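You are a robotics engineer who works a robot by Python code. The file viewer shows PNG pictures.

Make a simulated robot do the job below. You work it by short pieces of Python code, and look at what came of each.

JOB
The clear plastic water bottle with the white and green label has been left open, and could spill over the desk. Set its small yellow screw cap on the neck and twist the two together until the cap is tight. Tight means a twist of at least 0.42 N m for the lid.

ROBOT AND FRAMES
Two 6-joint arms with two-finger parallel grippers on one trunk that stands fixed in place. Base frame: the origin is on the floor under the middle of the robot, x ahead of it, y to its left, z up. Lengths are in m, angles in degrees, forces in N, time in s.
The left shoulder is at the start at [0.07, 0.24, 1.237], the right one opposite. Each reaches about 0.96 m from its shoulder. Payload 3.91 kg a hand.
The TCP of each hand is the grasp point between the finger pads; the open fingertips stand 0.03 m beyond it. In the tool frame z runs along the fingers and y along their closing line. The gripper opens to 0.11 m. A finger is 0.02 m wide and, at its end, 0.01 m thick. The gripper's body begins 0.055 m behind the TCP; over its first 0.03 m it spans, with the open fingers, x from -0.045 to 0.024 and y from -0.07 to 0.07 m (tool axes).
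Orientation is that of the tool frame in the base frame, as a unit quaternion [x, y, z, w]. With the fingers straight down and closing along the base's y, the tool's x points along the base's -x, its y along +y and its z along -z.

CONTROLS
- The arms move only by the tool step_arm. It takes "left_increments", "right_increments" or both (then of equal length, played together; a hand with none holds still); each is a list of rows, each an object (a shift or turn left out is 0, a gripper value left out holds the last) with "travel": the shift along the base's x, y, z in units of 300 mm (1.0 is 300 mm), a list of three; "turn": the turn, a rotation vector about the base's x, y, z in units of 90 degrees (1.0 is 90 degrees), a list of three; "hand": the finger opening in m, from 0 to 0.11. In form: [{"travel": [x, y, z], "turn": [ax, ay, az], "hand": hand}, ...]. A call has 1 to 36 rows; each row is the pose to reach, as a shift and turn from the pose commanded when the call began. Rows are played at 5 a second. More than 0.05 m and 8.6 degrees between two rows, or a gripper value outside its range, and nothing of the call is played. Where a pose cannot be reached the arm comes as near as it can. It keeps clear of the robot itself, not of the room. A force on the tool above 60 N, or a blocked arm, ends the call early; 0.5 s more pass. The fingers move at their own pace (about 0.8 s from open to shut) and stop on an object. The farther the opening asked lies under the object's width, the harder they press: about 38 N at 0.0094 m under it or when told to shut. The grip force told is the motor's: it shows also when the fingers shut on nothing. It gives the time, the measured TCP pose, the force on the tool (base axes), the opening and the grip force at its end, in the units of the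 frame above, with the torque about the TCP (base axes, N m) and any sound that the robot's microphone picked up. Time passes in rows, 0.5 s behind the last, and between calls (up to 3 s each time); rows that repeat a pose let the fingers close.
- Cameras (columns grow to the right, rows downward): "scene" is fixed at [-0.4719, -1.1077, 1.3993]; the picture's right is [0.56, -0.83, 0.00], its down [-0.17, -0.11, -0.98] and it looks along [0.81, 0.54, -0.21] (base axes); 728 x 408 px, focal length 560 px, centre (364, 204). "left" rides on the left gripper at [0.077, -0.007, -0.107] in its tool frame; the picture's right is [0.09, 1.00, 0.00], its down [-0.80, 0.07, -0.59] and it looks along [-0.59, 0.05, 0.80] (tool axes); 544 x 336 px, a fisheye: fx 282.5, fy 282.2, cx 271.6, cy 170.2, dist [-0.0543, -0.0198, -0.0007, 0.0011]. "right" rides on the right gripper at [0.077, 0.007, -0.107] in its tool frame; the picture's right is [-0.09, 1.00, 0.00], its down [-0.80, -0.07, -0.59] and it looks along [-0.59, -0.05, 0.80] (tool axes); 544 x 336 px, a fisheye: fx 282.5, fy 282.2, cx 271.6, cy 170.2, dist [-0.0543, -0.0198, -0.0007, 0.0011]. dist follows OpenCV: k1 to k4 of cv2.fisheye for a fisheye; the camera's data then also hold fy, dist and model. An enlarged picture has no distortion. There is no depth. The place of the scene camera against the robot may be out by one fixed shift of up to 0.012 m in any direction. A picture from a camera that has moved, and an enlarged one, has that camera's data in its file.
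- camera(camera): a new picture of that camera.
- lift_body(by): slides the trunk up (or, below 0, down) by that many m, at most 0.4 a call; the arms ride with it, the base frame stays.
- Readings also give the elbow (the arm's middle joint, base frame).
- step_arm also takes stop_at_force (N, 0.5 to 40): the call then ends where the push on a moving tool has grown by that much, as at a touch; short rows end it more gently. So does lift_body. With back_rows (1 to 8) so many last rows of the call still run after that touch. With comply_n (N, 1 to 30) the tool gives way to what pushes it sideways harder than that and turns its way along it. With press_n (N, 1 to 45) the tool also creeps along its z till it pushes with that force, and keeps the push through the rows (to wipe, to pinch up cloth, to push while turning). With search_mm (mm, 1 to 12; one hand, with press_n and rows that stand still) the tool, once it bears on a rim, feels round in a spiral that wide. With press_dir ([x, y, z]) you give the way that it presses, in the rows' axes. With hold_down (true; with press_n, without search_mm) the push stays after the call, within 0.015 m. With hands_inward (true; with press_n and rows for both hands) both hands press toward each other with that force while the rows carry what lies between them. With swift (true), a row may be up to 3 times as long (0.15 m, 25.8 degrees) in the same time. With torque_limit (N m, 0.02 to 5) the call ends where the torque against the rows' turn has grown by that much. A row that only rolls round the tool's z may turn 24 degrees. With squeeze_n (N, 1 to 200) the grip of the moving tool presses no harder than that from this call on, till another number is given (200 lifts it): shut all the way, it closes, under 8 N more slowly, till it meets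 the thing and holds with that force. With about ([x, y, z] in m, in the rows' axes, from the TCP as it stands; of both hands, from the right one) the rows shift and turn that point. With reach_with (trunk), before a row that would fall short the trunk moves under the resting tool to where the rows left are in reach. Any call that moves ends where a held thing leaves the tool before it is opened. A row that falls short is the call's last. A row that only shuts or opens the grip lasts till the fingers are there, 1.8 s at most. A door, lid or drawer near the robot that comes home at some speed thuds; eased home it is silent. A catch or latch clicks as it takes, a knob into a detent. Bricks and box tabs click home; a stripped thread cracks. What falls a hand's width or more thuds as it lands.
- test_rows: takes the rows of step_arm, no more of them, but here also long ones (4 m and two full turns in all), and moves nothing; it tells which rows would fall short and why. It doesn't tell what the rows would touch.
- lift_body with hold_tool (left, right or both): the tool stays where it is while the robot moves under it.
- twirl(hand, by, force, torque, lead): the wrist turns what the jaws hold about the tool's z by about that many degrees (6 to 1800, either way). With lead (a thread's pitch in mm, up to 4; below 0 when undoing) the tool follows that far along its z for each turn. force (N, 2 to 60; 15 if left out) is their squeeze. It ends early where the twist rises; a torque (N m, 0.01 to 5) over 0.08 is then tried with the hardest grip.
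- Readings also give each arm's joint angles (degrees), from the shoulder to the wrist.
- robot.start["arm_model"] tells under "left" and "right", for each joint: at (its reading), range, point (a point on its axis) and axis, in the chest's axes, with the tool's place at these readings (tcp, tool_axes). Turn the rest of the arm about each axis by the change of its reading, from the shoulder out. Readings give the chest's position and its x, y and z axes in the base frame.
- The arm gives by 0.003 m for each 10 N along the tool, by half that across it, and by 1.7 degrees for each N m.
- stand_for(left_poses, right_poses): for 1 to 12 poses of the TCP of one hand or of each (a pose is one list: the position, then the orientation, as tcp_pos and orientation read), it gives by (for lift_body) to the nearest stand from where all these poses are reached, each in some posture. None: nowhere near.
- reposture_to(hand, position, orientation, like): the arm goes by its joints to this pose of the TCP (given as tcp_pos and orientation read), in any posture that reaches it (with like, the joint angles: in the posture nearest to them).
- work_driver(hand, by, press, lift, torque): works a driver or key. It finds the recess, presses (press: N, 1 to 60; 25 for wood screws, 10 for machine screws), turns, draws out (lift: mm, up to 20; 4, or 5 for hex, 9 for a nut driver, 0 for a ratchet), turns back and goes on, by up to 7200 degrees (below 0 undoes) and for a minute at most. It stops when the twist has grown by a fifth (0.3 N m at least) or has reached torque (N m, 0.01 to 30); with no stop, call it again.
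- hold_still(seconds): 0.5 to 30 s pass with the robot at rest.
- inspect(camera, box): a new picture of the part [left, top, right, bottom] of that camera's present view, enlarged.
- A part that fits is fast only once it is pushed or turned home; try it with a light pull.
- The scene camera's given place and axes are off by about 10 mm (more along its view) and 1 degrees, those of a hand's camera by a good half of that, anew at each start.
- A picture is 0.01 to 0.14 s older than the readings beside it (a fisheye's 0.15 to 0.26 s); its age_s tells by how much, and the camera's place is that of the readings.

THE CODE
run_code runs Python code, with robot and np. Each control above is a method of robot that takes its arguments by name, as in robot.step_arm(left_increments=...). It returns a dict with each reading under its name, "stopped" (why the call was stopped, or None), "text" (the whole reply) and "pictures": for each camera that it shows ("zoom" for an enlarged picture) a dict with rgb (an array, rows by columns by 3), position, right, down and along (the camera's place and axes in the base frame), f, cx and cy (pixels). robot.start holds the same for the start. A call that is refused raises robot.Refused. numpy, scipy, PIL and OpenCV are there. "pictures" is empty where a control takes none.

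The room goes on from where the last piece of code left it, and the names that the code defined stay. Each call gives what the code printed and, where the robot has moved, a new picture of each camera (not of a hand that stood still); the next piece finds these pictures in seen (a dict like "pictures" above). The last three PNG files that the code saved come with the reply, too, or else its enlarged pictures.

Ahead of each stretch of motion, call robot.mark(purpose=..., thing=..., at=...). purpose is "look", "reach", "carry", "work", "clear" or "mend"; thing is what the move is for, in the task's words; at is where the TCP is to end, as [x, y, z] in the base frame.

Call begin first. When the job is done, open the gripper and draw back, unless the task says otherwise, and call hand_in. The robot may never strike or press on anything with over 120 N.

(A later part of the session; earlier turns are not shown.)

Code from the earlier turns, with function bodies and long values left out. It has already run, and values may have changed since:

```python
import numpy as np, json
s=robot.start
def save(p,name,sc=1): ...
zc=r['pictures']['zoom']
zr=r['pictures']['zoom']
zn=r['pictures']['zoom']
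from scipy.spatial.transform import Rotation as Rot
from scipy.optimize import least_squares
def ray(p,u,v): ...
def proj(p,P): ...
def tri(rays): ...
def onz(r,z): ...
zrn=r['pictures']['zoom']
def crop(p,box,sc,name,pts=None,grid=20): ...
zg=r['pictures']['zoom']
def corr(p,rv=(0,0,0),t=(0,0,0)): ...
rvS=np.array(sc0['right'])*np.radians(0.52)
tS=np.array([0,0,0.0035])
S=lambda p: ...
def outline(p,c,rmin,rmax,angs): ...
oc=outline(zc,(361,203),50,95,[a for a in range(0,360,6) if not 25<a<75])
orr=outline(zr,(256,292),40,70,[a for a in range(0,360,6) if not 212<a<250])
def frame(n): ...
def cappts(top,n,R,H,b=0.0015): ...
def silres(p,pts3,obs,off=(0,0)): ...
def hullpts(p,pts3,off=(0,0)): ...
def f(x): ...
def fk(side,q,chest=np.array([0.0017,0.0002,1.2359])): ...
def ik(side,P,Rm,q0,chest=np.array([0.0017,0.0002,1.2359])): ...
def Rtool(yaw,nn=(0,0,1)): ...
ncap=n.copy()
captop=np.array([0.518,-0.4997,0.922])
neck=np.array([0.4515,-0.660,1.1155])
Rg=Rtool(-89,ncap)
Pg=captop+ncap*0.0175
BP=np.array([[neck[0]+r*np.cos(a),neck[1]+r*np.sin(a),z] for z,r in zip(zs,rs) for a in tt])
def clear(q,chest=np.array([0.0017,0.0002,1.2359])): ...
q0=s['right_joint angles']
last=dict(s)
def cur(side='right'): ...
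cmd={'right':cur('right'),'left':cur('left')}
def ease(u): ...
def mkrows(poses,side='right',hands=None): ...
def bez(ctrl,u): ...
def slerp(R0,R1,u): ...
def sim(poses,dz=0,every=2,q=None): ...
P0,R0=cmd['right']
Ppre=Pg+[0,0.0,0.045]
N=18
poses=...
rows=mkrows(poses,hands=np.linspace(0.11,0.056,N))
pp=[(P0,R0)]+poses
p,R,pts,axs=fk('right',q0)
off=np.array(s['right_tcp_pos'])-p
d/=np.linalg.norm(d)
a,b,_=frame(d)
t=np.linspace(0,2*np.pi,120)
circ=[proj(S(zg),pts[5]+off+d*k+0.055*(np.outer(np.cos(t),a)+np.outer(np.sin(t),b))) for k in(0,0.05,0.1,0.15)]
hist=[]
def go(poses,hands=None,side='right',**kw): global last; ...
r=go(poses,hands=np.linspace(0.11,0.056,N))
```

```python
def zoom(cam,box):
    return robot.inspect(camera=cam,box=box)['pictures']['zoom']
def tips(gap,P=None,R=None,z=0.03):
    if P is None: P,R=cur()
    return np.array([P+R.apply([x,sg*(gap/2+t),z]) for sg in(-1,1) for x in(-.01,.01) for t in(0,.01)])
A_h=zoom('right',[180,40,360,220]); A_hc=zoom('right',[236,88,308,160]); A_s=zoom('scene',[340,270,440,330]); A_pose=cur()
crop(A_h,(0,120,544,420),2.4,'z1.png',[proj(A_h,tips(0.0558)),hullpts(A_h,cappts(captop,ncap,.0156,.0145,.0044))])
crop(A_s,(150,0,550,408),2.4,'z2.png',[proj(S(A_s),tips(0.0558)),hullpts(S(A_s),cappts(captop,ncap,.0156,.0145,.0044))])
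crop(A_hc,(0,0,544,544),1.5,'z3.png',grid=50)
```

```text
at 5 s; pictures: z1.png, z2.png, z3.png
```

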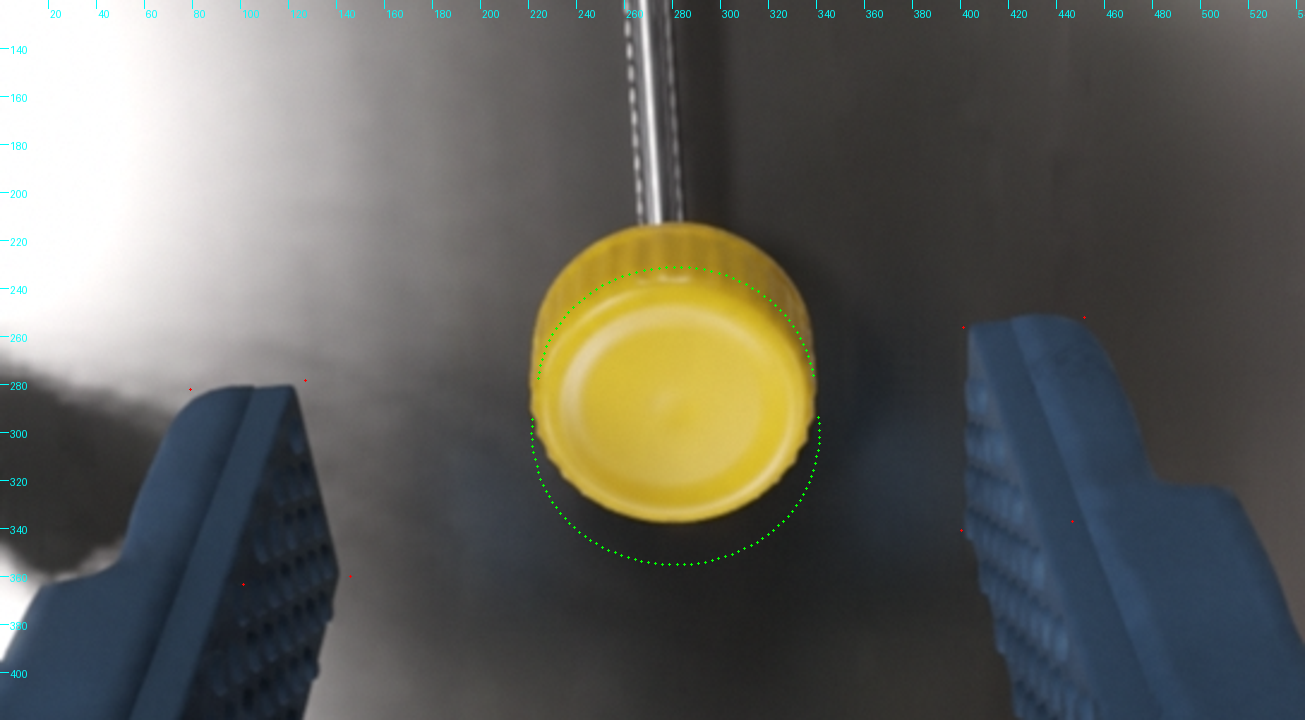

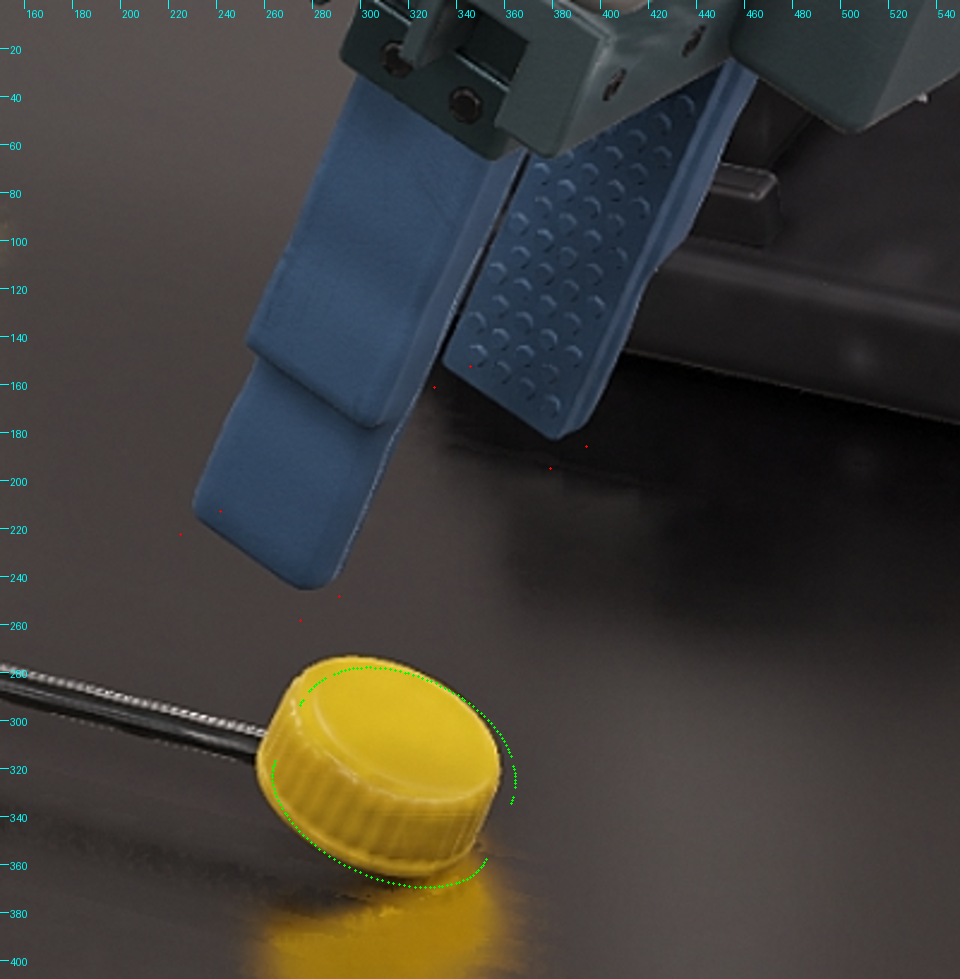

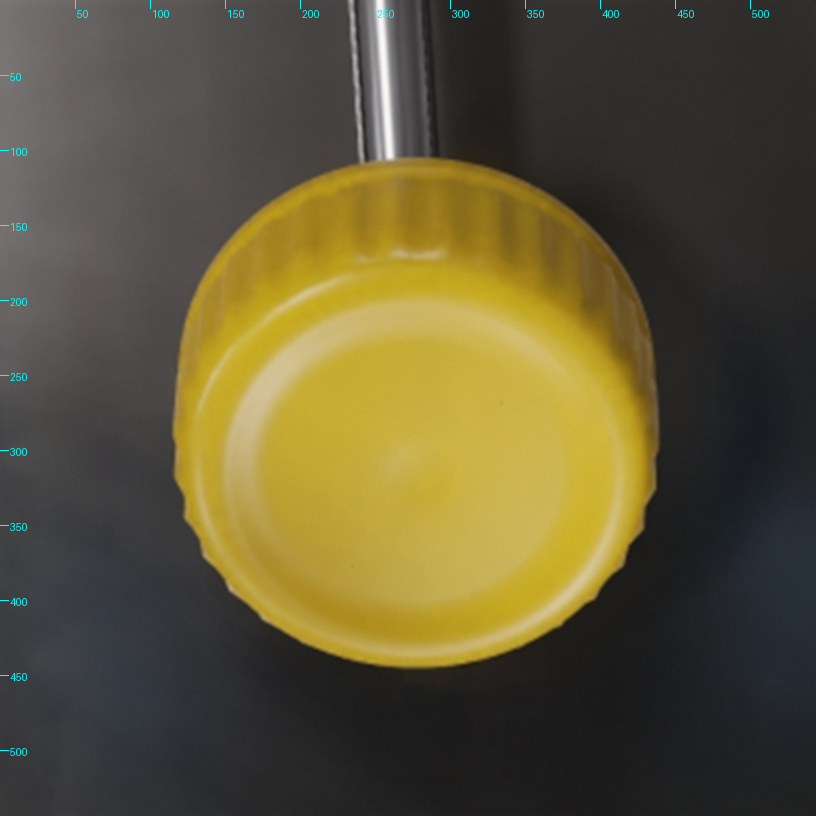

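```python
pose0=(np.array(s['right_tcp_pos']),Rot.from_quat(s['right_orientation']))
def H(p,pose,c): return corr(p,pose[1].apply(c[:3]),pose[1].apply(c[3:6]))
def SS(p,c): return corr(p,c[:3],c[3:6])
oh=outline(A_hc,(277,275),140,190,range(0,360,5))
def tp(pose,gap,sg,x,w=0.0097,e=0.0006): return pose[0]+pose[1].apply([x*w,sg*(gap/2+e),0.03])
def f(x):
    cs=x[0:6];ch=x[6:12];top=x[12:15];nn=np.array([x[15],x[16],1]);R,Hh,b=x[17:20];nk=x[20:23];w,e=x[23:25]
    P=cappts(top,nn,R,Hh,b); res=[]
    res+=[silres(SS(zc,cs),P,oc)/3,silres(H(zr,pose0,ch),P,orr)/6,silres(H(A_hc,A_pose,ch),P,oh)/4]
    for sg,xx,uv in((-1,1,(122.5,280.5)),(-1,-1,(141.5,359)),(1,1,(403.5,255))):
        res.append((proj(H(A_h,A_pose,ch),tp(A_pose,.0558,sg,xx,w,e))[0]-uv)/1.5)
    for sg,xx,uv in((1,1,(334,150)),(1,-1,(380.5,183.5))):
        res.append((proj(SS(A_s,cs),tp(A_pose,.0558,sg,xx,w,e))[0]-uv)/1.5)
    for sg,xx,uv in((1,1,(575/1.8,684/1.8)),(1,-1,(608/1.8,681/1.8))):
        res.append((proj(SS(zg,cs),tp(pose0,.11,sg,xx,w,e))[0]-uv)/1.5)
    res.append((proj(SS(zn,cs),nk)[0]-(367,120))/2); res.append((proj(H(zrn,pose0,ch),nk)[0]-(240,332))/5)
    res+=[cs[:3]/np.radians(0.7),cs[3:]/0.009,ch[:3]/np.radians(0.4),ch[3:]/0.0035,[(w-.0098)/.0003,(e-.0005)/.0004]]
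    return np.concatenate(res)
x0=np.r_[rvS,tS,np.zeros(6),captop,0.009,-0.435,.0156,.0145,.0044,neck,.0098,.0005]
so=least_squares(f,x0,x_scale=0.001); x=so.x
sd=np.sqrt(np.diag(np.linalg.inv(so.jac.T@so.jac)))
np.set_printoptions(suppress=True,linewidth=150)
print('scene',np.degrees(x[:3]).round(2),x[3:6].round(4),'hand',np.degrees(x[6:9]).round(2),x[9:12].round(4))
print('cap',x[12:20].round(4),sd[12:20].round(4)); print('neck',x[20:23].round(4),sd[20:23].round(4),x[23:],so.cost)
print(so.fun[-32:].round(1))
n=np.array([x[15],x[16],1]); n/=np.linalg.norm(n); print(np.degrees(np.arccos(n[2])),np.degrees(np.arctan2(n[1],n[0])),cappts(x[12:15],n,*x[17:20])[:,2].min())
xA=x.copy()
crop(A_hc,(0,0,544,544),1.5,'z3.png',[oh,hullpts(H(A_hc,A_pose,x[6:12]),cappts(x[12:15],n,*x[17:20]))],grid=50)
```

```text
scene [ 0.67 -0.1  -0.32] [-0.0051  0.0008  0.0033] hand [-0.68  0.24 -0.06] [-0.0013 -0.0015  0.0004]
cap [ 0.5186 -0.4955  0.919   0.0065 -0.4432  0.0157  0.015   0.0054] [0.0003 0.0005 0.001  0.024  0.0294 0.0001 0.0011 0.0017]
neck [ 0.4529 -0.6585  1.1107] [0.0014 0.001  0.0012] [0.00969478 0.0004758 ] 6.127515481555887
[ 0.  -0.8 -0.2  0.1 -0.4  0.2  0.3  0.6  0.6 -0.4 -0.   0.1 -0.2 -0.3 -0.1  0.1 -0.1  0.2  1.  -0.1 -0.5 -0.6  0.1  0.4 -1.7  0.6 -0.1 -0.4 -0.4
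  0.1 -0.4 -0.1]
23.906991615291275 -89.16574381412782 0.8991233108195219
at 5 s; pictures: z3.png
```

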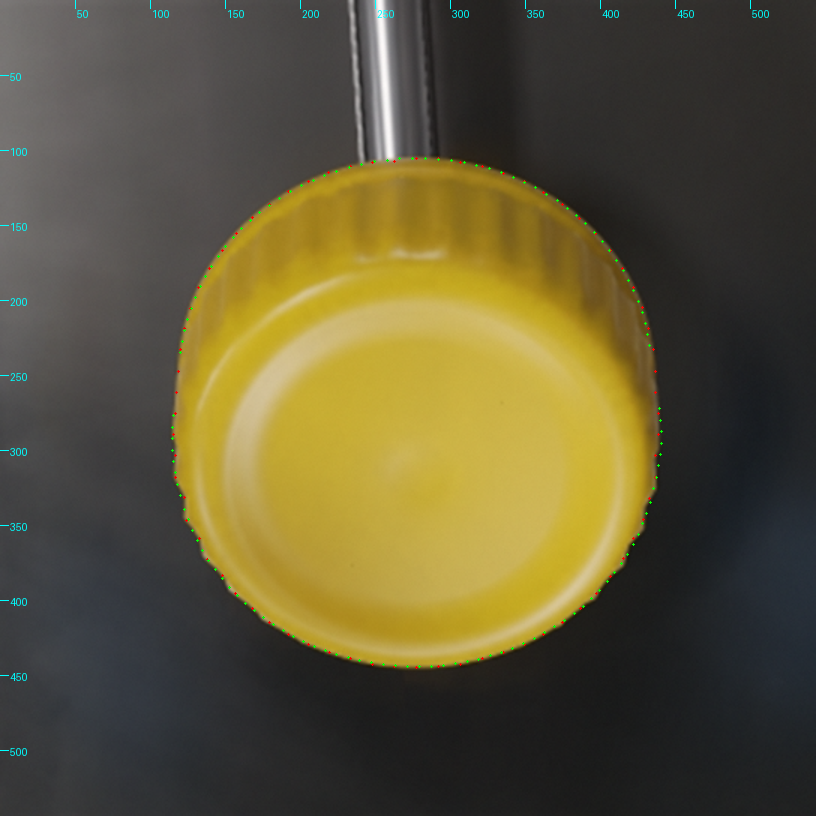

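```python
captop=xA[12:15].copy(); ncap=n.copy(); neck=xA[20:23].copy()
Rg=Rtool(-89,ncap); Pg=captop+ncap*0.017
bias=cmd['right'][0]-cur()[0]
P0,R0=cmd['right']; Pt=Pg+bias*0.8
robot.mark(purpose='reach',thing='small yellow screw cap',at=[float(v) for v in Pg])
N=7
poses=[(bez([P0,Pt+ncap*0.012,Pt],ease((i+1)/N)),slerp(R0,Rg,ease((i+1)/N))) for i in range(N)]
def short(r):
    print({k:r[k] for k in r if k.startswith('right') or k in('stopped','clock')})
r=go(poses,hands=np.linspace(0.055,0.044,N))
err=cur()[0]-Pg; print('err',err)
if not r['stopped'] and np.linalg.norm(err)<0.0012 and np.linalg.norm(r['right_force'])<2.5:
    r=go([cmd['right']]*2,hands=0.0,squeeze_n=14)
B_pose=cur(); B_h=zoom('right',[215,95,325,205]); B_s=zoom('scene',[352,290,422,335])
g=last['right_finger_gap']
crop(B_h,(0,0,544,544),1.6,'z1.png',[proj(H(B_h,B_pose,xA[6:12]),tips(g)),hullpts(H(B_h,B_pose,xA[6:12]),cappts(captop,ncap,*xA[17:20]))],grid=50)
crop(B_s,(100,0,600,408),2,'z2.png',[proj(SS(B_s,xA[:6]),tips(g)),hullpts(SS(B_s,xA[:6]),cappts(captop,ncap,*xA[17:20]))],grid=50)
```

```text
clock: 6.7
left_tcp_pos: [0.4502, 0.3792, 1.1945]
left_orientation: [0.0, 1.0, -0.002, 0.0]
left_force: [-0.9, -0.4, 0.3]
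left_ft_torque: [-0.03, 0.01, -0.04]
left_finger_gap: 0.11
left_finger_force: 0.0
left_joint angles: [-10.0, 146.5, 0.0, 118.9, 139.6, -56.6, 18.5]
left_elbow: [0.1511, 0.4645, 1.5672]
right_tcp_pos: [0.5188, -0.5019, 0.9345]
right_orientation: [0.684, 0.699, 0.144, -0.149]
right_force: [-0.3, 0.2, 0.5]
right_ft_torque: [0.02, -0.02, 0.02]
right_finger_gap: 0.0454
right_finger_force: 0.0
right_joint angles: [-51.0, 128.4, 0.0, 89.7, -16.7, 45.4, -117.6]
right_elbow: [0.2796, -0.5584, 1.3833]
right joints allow a turn about the tool's z of: [290.0, -50.0]
trunk travel left (down, up): [-0.732, 0.208]
chest position: [0.002, 0.0001, 1.2347]
chest axes: [[1.0, 0.0, -0.0025], [0.0, 1.0, 0.0006], [0.0025, -0.0006, 1.0]]
err [ 0.00008087  0.00048402 -0.00000117]
clock: 8.8
left_tcp_pos: [0.4502, 0.3795, 1.1945]
left_orientation: [0.0, 1.0, -0.002, 0.0]
left_force: [-0.1, -0.7, -0.1]
left_mean force: [0.02, -0.05, 0.01]
left_ft_torque: [0.0, 0.0, 0.05]
left_finger_gap: 0.11
left_finger_force: 0.0
left_joint angles: [-10.0, 146.5, 0.0, 118.9, 139.6, -56.6, 18.5]
left_elbow: [0.1511, 0.4645, 1.5672]
right_tcp_pos: [0.5189, -0.5022, 0.9347]
right_orientation: [0.686, 0.697, 0.146, -0.149]
right_force: [0.6, -0.1, 0.7]
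right_mean force: [-0.02, 0.03, -0.01]
right_ft_torque: [0.03, -0.02, 0.01]
right_finger_gap: 0.0309
right_finger_force: 11.8
right_joint angles: [-50.9, 128.2, 0.0, 89.7, -16.6, 45.3, -117.6]
right_elbow: [0.2792, -0.5591, 1.3797]
right joints allow a turn about the tool's z of: [290.0, -50.0]
trunk travel left (down, up): [-0.732, 0.208]
chest position: [0.0019, 0.0004, 1.2347]
chest axes: [[1.0, 0.0, -0.0024], [0.0, 1.0, 0.0004], [0.0024, -0.0004, 1.0]]
at 9 s; pictures: scene, right, z1.png, z2.png
```

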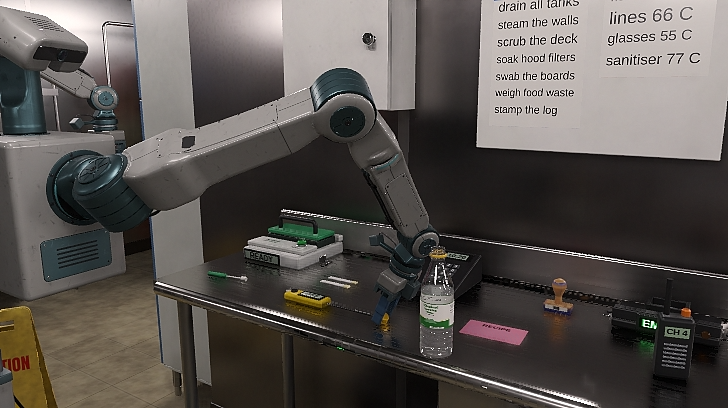

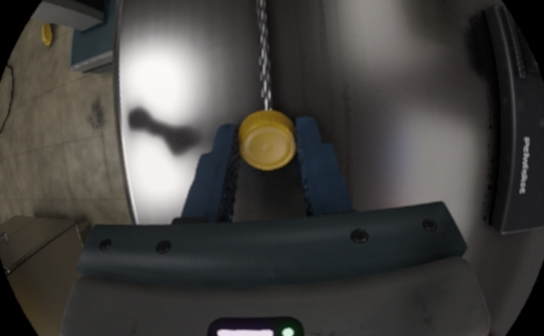

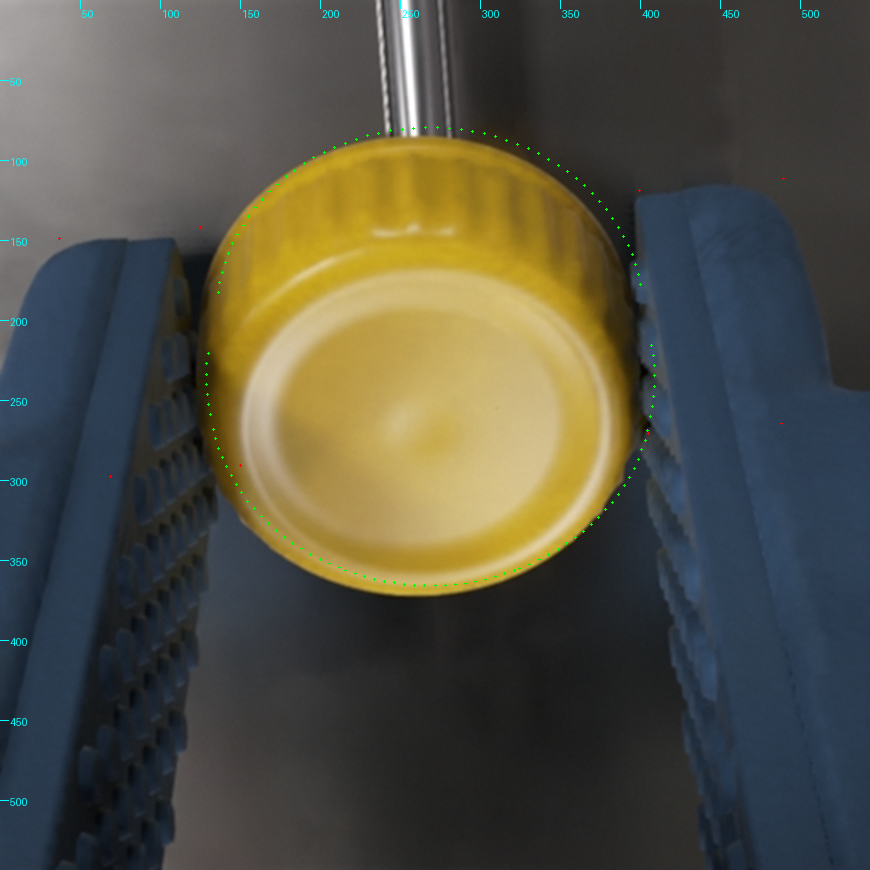

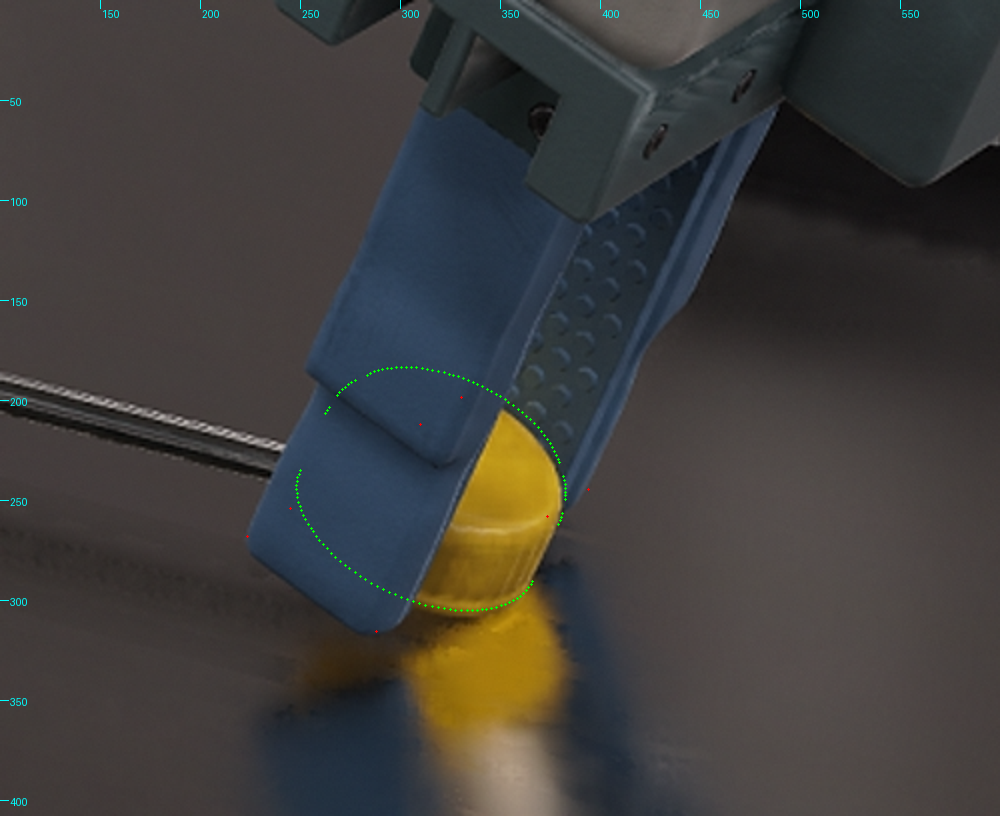

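```python
P0,R0=cmd['right']; YAW=-22; Rn=Rtool(YAW); Pn=neck+[0,0,0.032+0.016]
N=22
ctrl=[P0,P0+ncap*0.04,P0+[0,0.01,0.16],[0.51,-0.52,1.24],[0.46,-0.64,1.24],Pn+[0,0,0.05],Pn]
poses=[(bez(ctrl,ease((i+1)/N)),slerp(R0,Rn,ease(np.clip((i-1.5)/(N-5.5),0,1)))) for i in range(N)]
q=sim(poses+[(neck+[0,0,0.02],Rn)])
for P,R in poses:
    c=P+R.apply([0,0,0.032]); print(c.round(3),round(np.linalg.norm(BP-c,axis=1).min(),3),end=' | ')
print(robot.test_rows(right_increments=mkrows(poses+[(neck+[0,0,0.02],Rn)]))['text'])
pp=[(P0,R0)]+poses
print(max(np.linalg.norm(a[0]-b[0]) for a,b in zip(pp[:-1],pp[1:])),max(np.degrees((a[1]*b[1].inv()).magnitude()) for a,b in zip(pp[:-1],pp[1:])))
```

```text
0 [ 0.52  -0.502  0.936] [ -52.  129.    0.   89.  -16.   46. -118.] 0.0 {'body': 0.039, 'cam': 0.128, 'wrist': 0.04, 'fore': 0.028}
2 [ 0.52  -0.505  0.949] [ -49.  128.    0.   89.  -18.   47. -117.] 0.0 {'body': 0.036, 'cam': 0.13, 'wrist': 0.041, 'fore': 0.029}
4 [ 0.519 -0.507  0.982] [ -44.  127.    0.   90.  -23.   51. -115.] 0.0 {'body': 0.036, 'cam': 0.136, 'wrist': 0.051, 'fore': 0.046}
6 [ 0.517 -0.511  1.04 ] [ -35.  127.    0.   92.  -31.   58. -115.] 0.0 {'body': 0.043, 'cam': 0.15, 'wrist': 0.071, 'fore': 0.087}
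8 [ 0.509 -0.526  1.111] [ -26.  126.    0.   92.  -37.   67. -120.] 0.0 {'body': 0.051, 'cam': 0.165, 'wrist': 0.093, 'fore': 0.146}
10 [ 0.495 -0.556  1.172] [ -18.  125.    0.   90.  -43.   77. -130.] 0.0 {'body': 0.097, 'cam': 0.186, 'wrist': 0.125, 'fore': 0.197}
12 [ 0.478 -0.596  1.205] [ -12.  122.    0.   87.  -51.   83. -142.] 0.0 {'body': 0.135, 'cam': 0.197, 'wrist': 0.144, 'fore': 0.225}
14 [ 0.464 -0.631  1.208] [  -7.  117.    0.   86.  -59.   87. -152.] 0.0 {'body': 0.144, 'cam': 0.192, 'wrist': 0.142, 'fore': 0.226}
16 [ 0.456 -0.651  1.192] [  -3.  112.    0.   87.  -67.   88. -158.] 0.0 {'body': 0.131, 'cam': 0.175, 'wrist': 0.126, 'fore': 0.211}
18 [ 0.453 -0.658  1.173] [  -2.  108.    0.   88.  -72.   89. -160.] 0.0 {'body': 0.112, 'cam': 0.156, 'wrist': 0.108, 'fore': 0.192}
20 [ 0.453 -0.659  1.16 ] [  -2.  107.    0.   89.  -73.   89. -159.] 0.0 {'body': 0.099, 'cam': 0.144, 'wrist': 0.095, 'fore': 0.18}
22 [ 0.453 -0.659  1.131] [  -2.  103.    0.   90.  -77.   88. -158.] 0.0 {'body': 0.07, 'cam': 0.115, 'wrist': 0.065, 'fore': 0.15}
[ 0.52  -0.489  0.906] 0.153 | [ 0.52  -0.491  0.911] 0.152 | [ 0.52  -0.492  0.919] 0.15 | [ 0.519 -0.494  0.933] 0.148 | [ 0.519 -0.495  0.953] 0.147 | [ 0.517 -0.497  0.979] 0.144 | [ 0.515 -0.501  1.01 ] 0.14 | [ 0.512 -0.507  1.045] 0.133 | [ 0.507 -0.517  1.08 ] 0.127 | [ 0.501 -0.531  1.113] 0.122 | [ 0.493 -0.55   1.14 ] 0.107 | [ 0.485 -0.571  1.161] 0.093 | [ 0.477 -0.592  1.173] 0.081 | [ 0.469 -0.612  1.177] 0.072 | [ 0.463 -0.629  1.176] 0.063 | [ 0.458 -0.642  1.169] 0.054 | [ 0.456 -0.651  1.16 ] 0.045 | [ 0.454 -0.655  1.15 ] 0.036 | [ 0.453 -0.658  1.141] 0.027 | [ 0.453 -0.658  1.134] 0.021 | [ 0.453 -0.659  1.128] 0.017 | [ 0.453 -0.659  1.127] 0.016 | every row is in reach
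0.03697817546466901 6.410430877389286
at 9 s; pictures: scene
```

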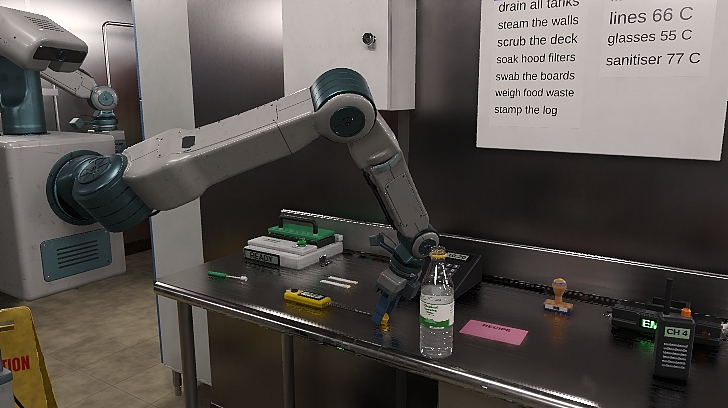

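```python
def go(poses,hands=None,side='right',**kw):
    global last
    r=robot.step_arm(**{side+'_increments':mkrows(poses,side,hands)},**kw)
    last=r; cmd[side]=poses[-1] if not r['stopped'] and 'press_n' not in kw and 'comply_n' not in kw else cur(side)
    hist.append(r); show(r); return r
def show(r): print('\n'.join(l for l in r['text'].split('\n') if not l.startswith(('left','chest','trunk','right_elbow'))))
Pn=neck+[0,0,0.032+0.02]
ctrl=[P0,P0+ncap*0.04,P0+[0,0.012,0.16],[0.51,-0.52,1.225],[0.46,-0.64,1.225],Pn+[0,0,0.035],Pn]
poses=[(bez(ctrl,ease((i+1)/N)),slerp(R0,Rn,ease(np.clip((i-1.5)/(N-5.5),0,1)))) for i in range(N)]
robot.mark(purpose='carry',thing='small yellow screw cap',at=[float(v) for v in neck+[0,0,0.024]])
r=go(poses)
C_pose=cur(); C_h=zoom('right',[210,70,330,190]); C_s=zoom('scene',[400,218,480,272])
g=last['right_finger_gap']
def circ(c,r,nn=(0,0,1),k=72):
    a,b,_=frame(np.array(nn,float)); t=np.linspace(0,2*np.pi,k,endpoint=False); return np.array(c)+r*(np.outer(np.cos(t),a)+np.outer(np.sin(t),b))
ct=C_pose[0]+C_pose[1].apply([0,0,0.017]); cn=C_pose[1].apply([0,0,-1])
hc=H(C_h,C_pose,xA[6:12]); sc=SS(C_s,xA[:6])
crop(C_h,(0,0,544,544),1.8,'z1.png',[proj(hc,circ(neck,0.0125)),hullpts(hc,cappts(ct,cn,*xA[17:20]))],grid=50)
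crop(C_s,(150,0,560,408),2.4,'z2.png',[proj(sc,circ(neck,0.0125)),hullpts(sc,cappts(ct,cn,*xA[17:20])),proj(sc,tips(g))],grid=50)
print(Pn)
```

```text
clock: 13.6
right_tcp_pos: [0.4528, -0.6584, 1.1624]
right_orientation: [0.191, 0.982, -0.001, -0.002]
right_force: [0.9, 0.9, 1.3]
right_ft_torque: [0.02, 0.01, -0.01]
right_finger_gap: 0.0309
right_finger_force: 11.4
right_joint angles: [-0.2, 105.9, 0.0, 89.3, -74.2, 90.1, -158.6]
right joints allow a turn about the tool's z of: [330.0, -10.0]
[ 0.45290512 -0.65851272  1.16270412]
at 14 s; pictures: scene, right, z1.png, z2.png
```

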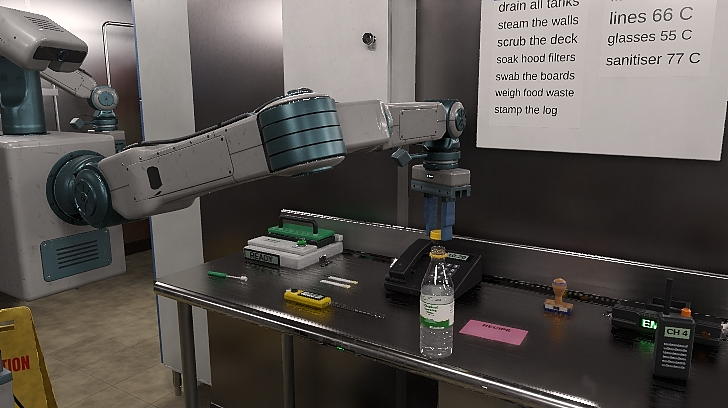

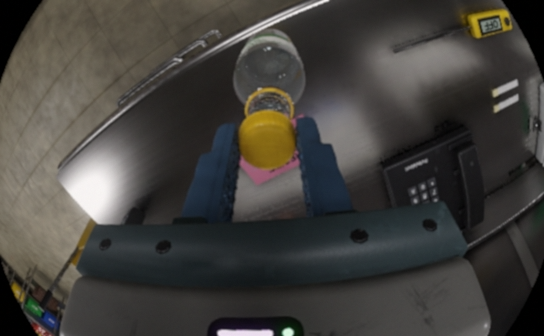

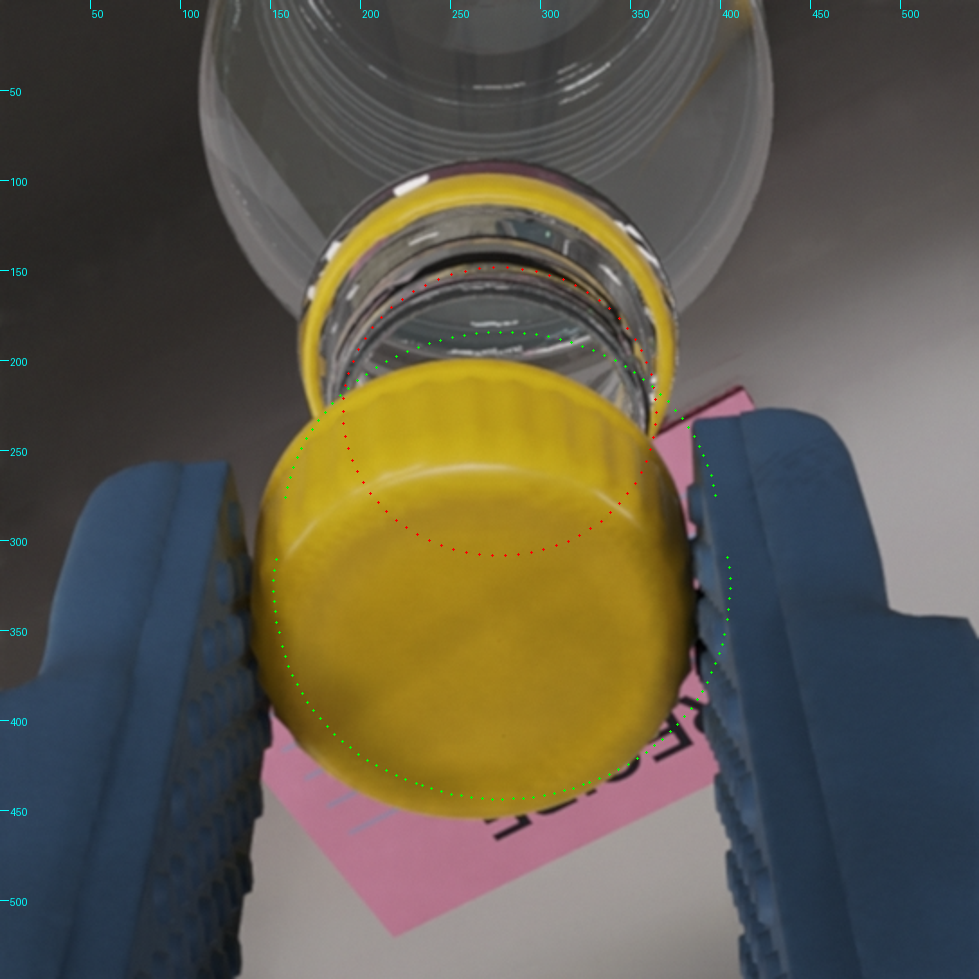

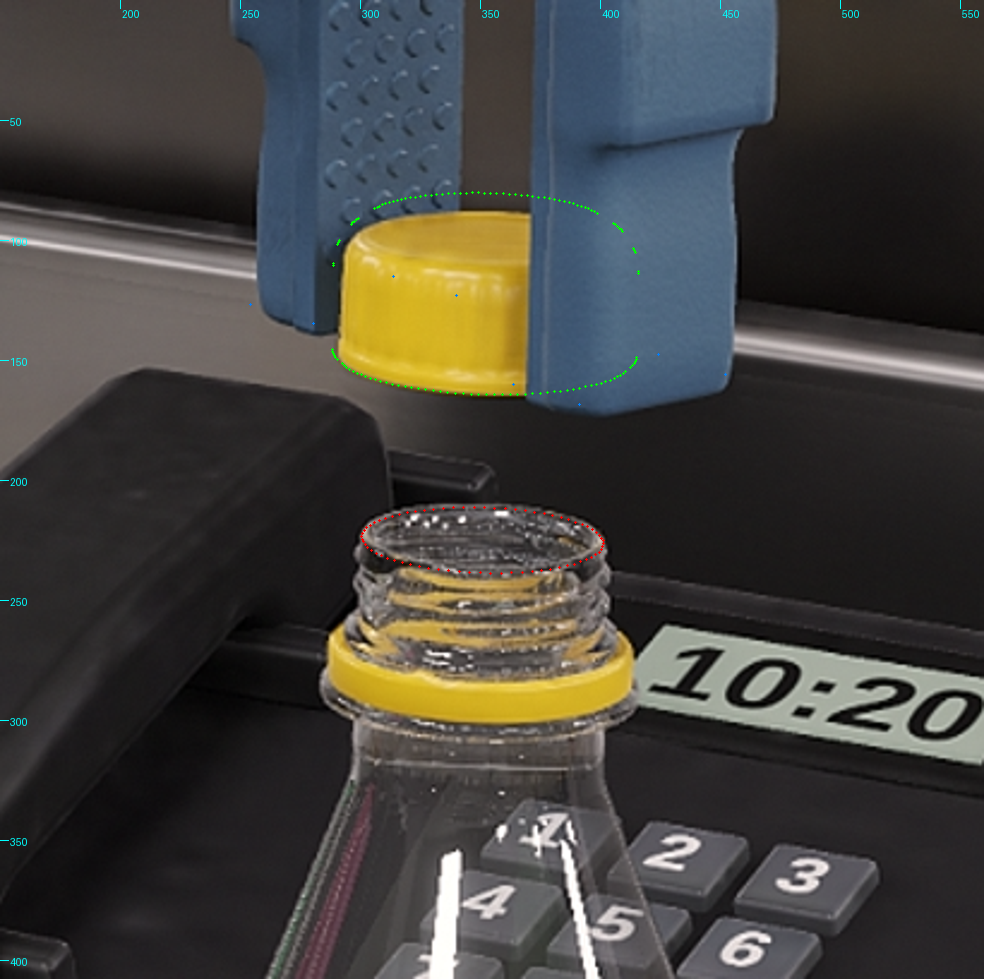

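```python
ocs=outline(C_s,(353,126),25,80,list(range(72,290,5)))
och=outline(C_h,(262,327),110,145,[a for a in range(0,360,5) if (30<a<150) or (230<a<305) or (195<a<215) or (322<a<340)])
ors=outline(C_s,(350,270),22,75,[-2,2,5,8,11]+list(range(16,166,6))+[170,173,176,179,182])
orh=outline(C_h,(271,198),90,115,list(range(165,378,5)))
def ringpts(nk,r,h0,h1): return np.r_[circ(nk+[0,0,-h0],r,k=150),circ(nk+[0,0,-h1],r,k=150)]
def f(x,dbg=False):
    cs=x[0:6];ch=x[6:12];top=x[12:15];nn=np.array([x[15],x[16],1]);R,Hh,b=x[17:20];nk=x[20:23];w,e=x[23:25]
    tin=x[25:28]; nin=np.array([x[28],x[29],-1]); rr,h0,h1=x[30:33]
    d0,dA,dC=x[33:39],x[39:45],x[45:51]   # reading errors of the three poses
    def PP(pose,d): return (pose[0]+d[3:],Rot.from_rotvec(d[:3])*pose[1])
    def HH(p,pose,d):
        q=H(p,pose,ch); q=corr(q,d[:3]); q['position']=pose[0]+d[3:]+Rot.from_rotvec(d[:3]).apply(q['position']-pose[0]); return q
    P=cappts(top,nn,R,Hh,b); res=[]
    res+=[silres(SS(zc,cs),P,oc)/3,silres(HH(zr,pose0,d0),P,orr)/4,silres(HH(A_hc,A_pose,dA),P,oh)/4]
    pc=PP(C_pose,dC); Pc=cappts(pc[0]+pc[1].apply(tin),pc[1].apply(nin),R,Hh,b); Pr=ringpts(nk,rr,h0,h1)
    res+=[silres(SS(C_s,cs),Pc,ocs)/1.5,silres(HH(C_h,C_pose,dC),Pc,och)/2,silres(SS(C_s,cs),Pr,ors)/1.5,silres(HH(C_h,C_pose,dC),Pr,orh)/2]
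    for sg,xx,uv in((-1,1,(122.5,280.5)),(-1,-1,(141.5,359)),(1,1,(403.5,255))):
        res.append((proj(H(A_h,A_pose,ch),tp(A_pose,.0558,sg,xx,w,e))[0]-uv)/1.5)
    for sg,xx,uv in((-1,1,(126,256)),(1,1,(385,233))):
        res.append((proj(H(C_h,C_pose,ch),tp(C_pose,.0309,sg,xx,w,e))[0]-uv)/2.5)
    for sg,xx,uv in((1,1,(334,150)),(1,-1,(380.5,183.5))):
        res.append((proj(SS(A_s,cs),tp(PP(A_pose,dA),.0558,sg,xx,w,e))[0]-uv)/1.5)
    for sg,xx,uv in((1,1,(283,139.5)),(-1,1,(369.5,167.5))):
        res.append((proj(SS(C_s,cs),tp(pc,.0309,sg,xx,w,e))[0]-uv)/1.5)
    for sg,xx,uv in((1,1,(575/1.8,684/1.8)),(1,-1,(608/1.8,681/1.8))):
        res.append((proj(SS(zg,cs),tp(PP(pose0,d0),.11,sg,xx,w,e))[0]-uv)/1.5)
    res.append((proj(SS(zn,cs),nk)[0]-(367,120))/2); res.append((proj(HH(zrn,pose0,d0),nk)[0]-(240,332))/5)
    res+=[cs[:3]/np.radians(0.7),cs[3:]/0.009,ch[:3]/np.radians(0.4),ch[3:]/0.0035,[(w-.0098)/.0003,(e-.0005)/.0004,x[29]/0.01,tin[1]/0.0003]]
    for d in(d0,dA,dC): res+=[d[:3]/np.radians(0.15),d[3:]/0.0005]
    if dbg: return pc,Pc,Pr,HH(C_h,C_pose,dC),SS(C_s,cs)
    return np.concatenate(res)
x0=np.r_[xA,0,0,0.018,0,0,0.0157,0.011,0.015,np.zeros(18)]
so=least_squares(f,x0,x_scale=0.001,loss='soft_l1'); x=so.x; xC=x.copy()
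cov=np.linalg.pinv(so.jac.T@so.jac); sd=np.sqrt(np.diag(cov))
print('scene',np.degrees(x[:3]).round(2),x[3:6].round(4),'hand',np.degrees(x[6:9]).round(2),x[9:12].round(4))
print('cap',x[12:20].round(4)); print('neck',x[20:23].round(4),sd[20:23].round(4),so.cost)
print('inhand',x[25:30].round(4),sd[25:30].round(4),'ring',x[30:33].round(4),'dC',np.degrees(x[45:48]).round(2),x[48:51].round(4))
pc,Pc,Pr,hc,sc=f(x,True)
nin=np.array([x[28],x[29],-1]); nin/=np.linalg.norm(nin)
cb=pc[0]+pc[1].apply(x[25:28]-nin*x[18]); print('cap bottom - neck',(cb-x[20:23]).round(4),'axis',pc[1].apply(nin).round(3))
crop(C_h,(100,50,450,480),2.4,'z1.png',[np.r_[och,orh],hullpts(hc,Pc),hullpts(hc,Pr),proj(hc,circ(x[20:23],0.0125))],grid=50)
crop(C_s,(240,60,470,330),3.6,'z2.png',[np.r_[ocs,ors],hullpts(sc,Pc),hullpts(sc,Pr),proj(sc,circ(x[20:23],0.0125))],grid=50)
```

```text
scene [ 0.43  0.01 -0.27] [-0.0031  0.002   0.008 ] hand [-0.39 -0.02 -0.11] [ 0.001   0.0008 -0.0015]
cap [ 0.52   -0.4944  0.9175 -0.0034 -0.434   0.0158  0.0132  0.0029]
neck [ 0.453  -0.6582  1.1122] [0.0006 0.0005 0.0006] 39.06475066798717
inhand [-0.0008 -0.0004  0.0177 -0.0247  0.0209] [0.0004 0.0003 0.0005 0.0187 0.0147] ring [0.0157 0.0116 0.0151] dC [-0.07 -0.02  0.01] [ 0.     -0.0001 -0.0001]
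cap bottom - neck [-0.0001 -0.0011  0.0193] axis [0.035 0.013 0.999]
at 14 s; pictures: z1.png, z2.png
```

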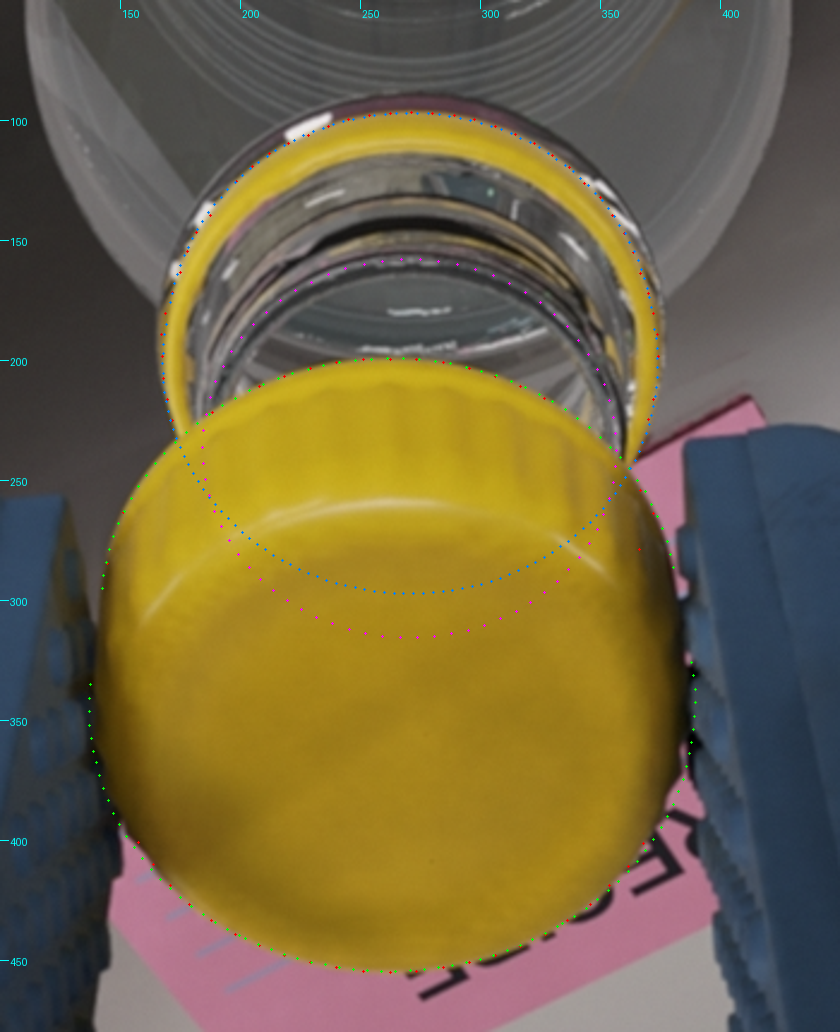

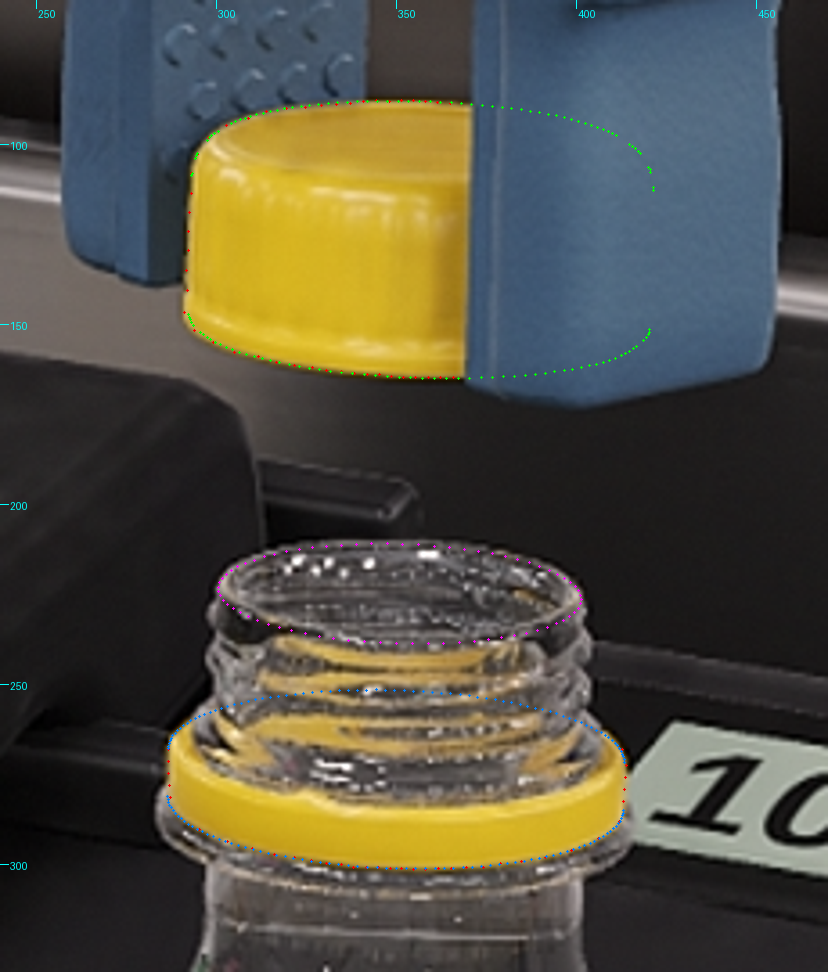

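```python
neck=xC[20:23].copy()
P0,R0=cmd['right']; dxy=np.array([0.0001,0.0008,0])
dzs=[-0.004,-0.009,-0.0135,-0.017,-0.019]+list(-0.019-0.0011*np.arange(1,12))
poses=[(P0+dxy*min(1,(i+1)/2)+[0,0,dz],R0) for i,dz in enumerate(dzs)]
robot.mark(purpose='carry',thing='small yellow screw cap',at=[float(v) for v in neck+[0,0,0.023]])
r=go(poses,stop_at_force=3)
def look(tag=''):
    pose=cur(); h=zoom('right',[210,70,330,190]); sz=zoom('scene',[400,218,480,272]); sb=zoom('scene',[400,225,480,365])
    hc=H(h,pose,xC[6:12]); sc=SS(sz,xC[:6])
    Pc=cappts(pose[0]+pose[1].apply(xC[25:28]),pose[1].apply(nin),*xC[17:20]); Pr=ringpts(neck,*xC[30:33])
    crop(h,(50,50,500,500),2,'z1.png',[hullpts(hc,Pr)[::3],hullpts(hc,Pc)[::3]],grid=50)
    crop(sz,(200,120,520,380),3,'z2.png',[hullpts(sc,Pr)[::3],hullpts(sc,Pc)[::3]],grid=50)
    crop(sb,(230,0,500,408),2.2,'z3.png',grid=50)
    return pose,h,sz,sb
D=look()
```

```text
clock: 16.7
right_tcp_pos: [0.4533, -0.6574, 1.137]
right_orientation: [0.191, 0.982, 0.001, -0.001]
right_force: [-0.7, -0.2, 0.3]
right_ft_torque: [0.1, -0.1, -0.01]
right_finger_gap: 0.0309
right_finger_force: 11.6
right_joint angles: [0.1, 102.4, 0.0, 90.4, -77.5, 90.0, -157.5]
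right joints allow a turn about the tool's z of: [330.0, -10.0]
stopped in row 13 (right hand): the force on the tool changed by as much as was asked; the commanded pose now lies on the row's line, as far along as the tool got
at 17 s; pictures: scene, right, z1.png, z2.png, z3.png
```

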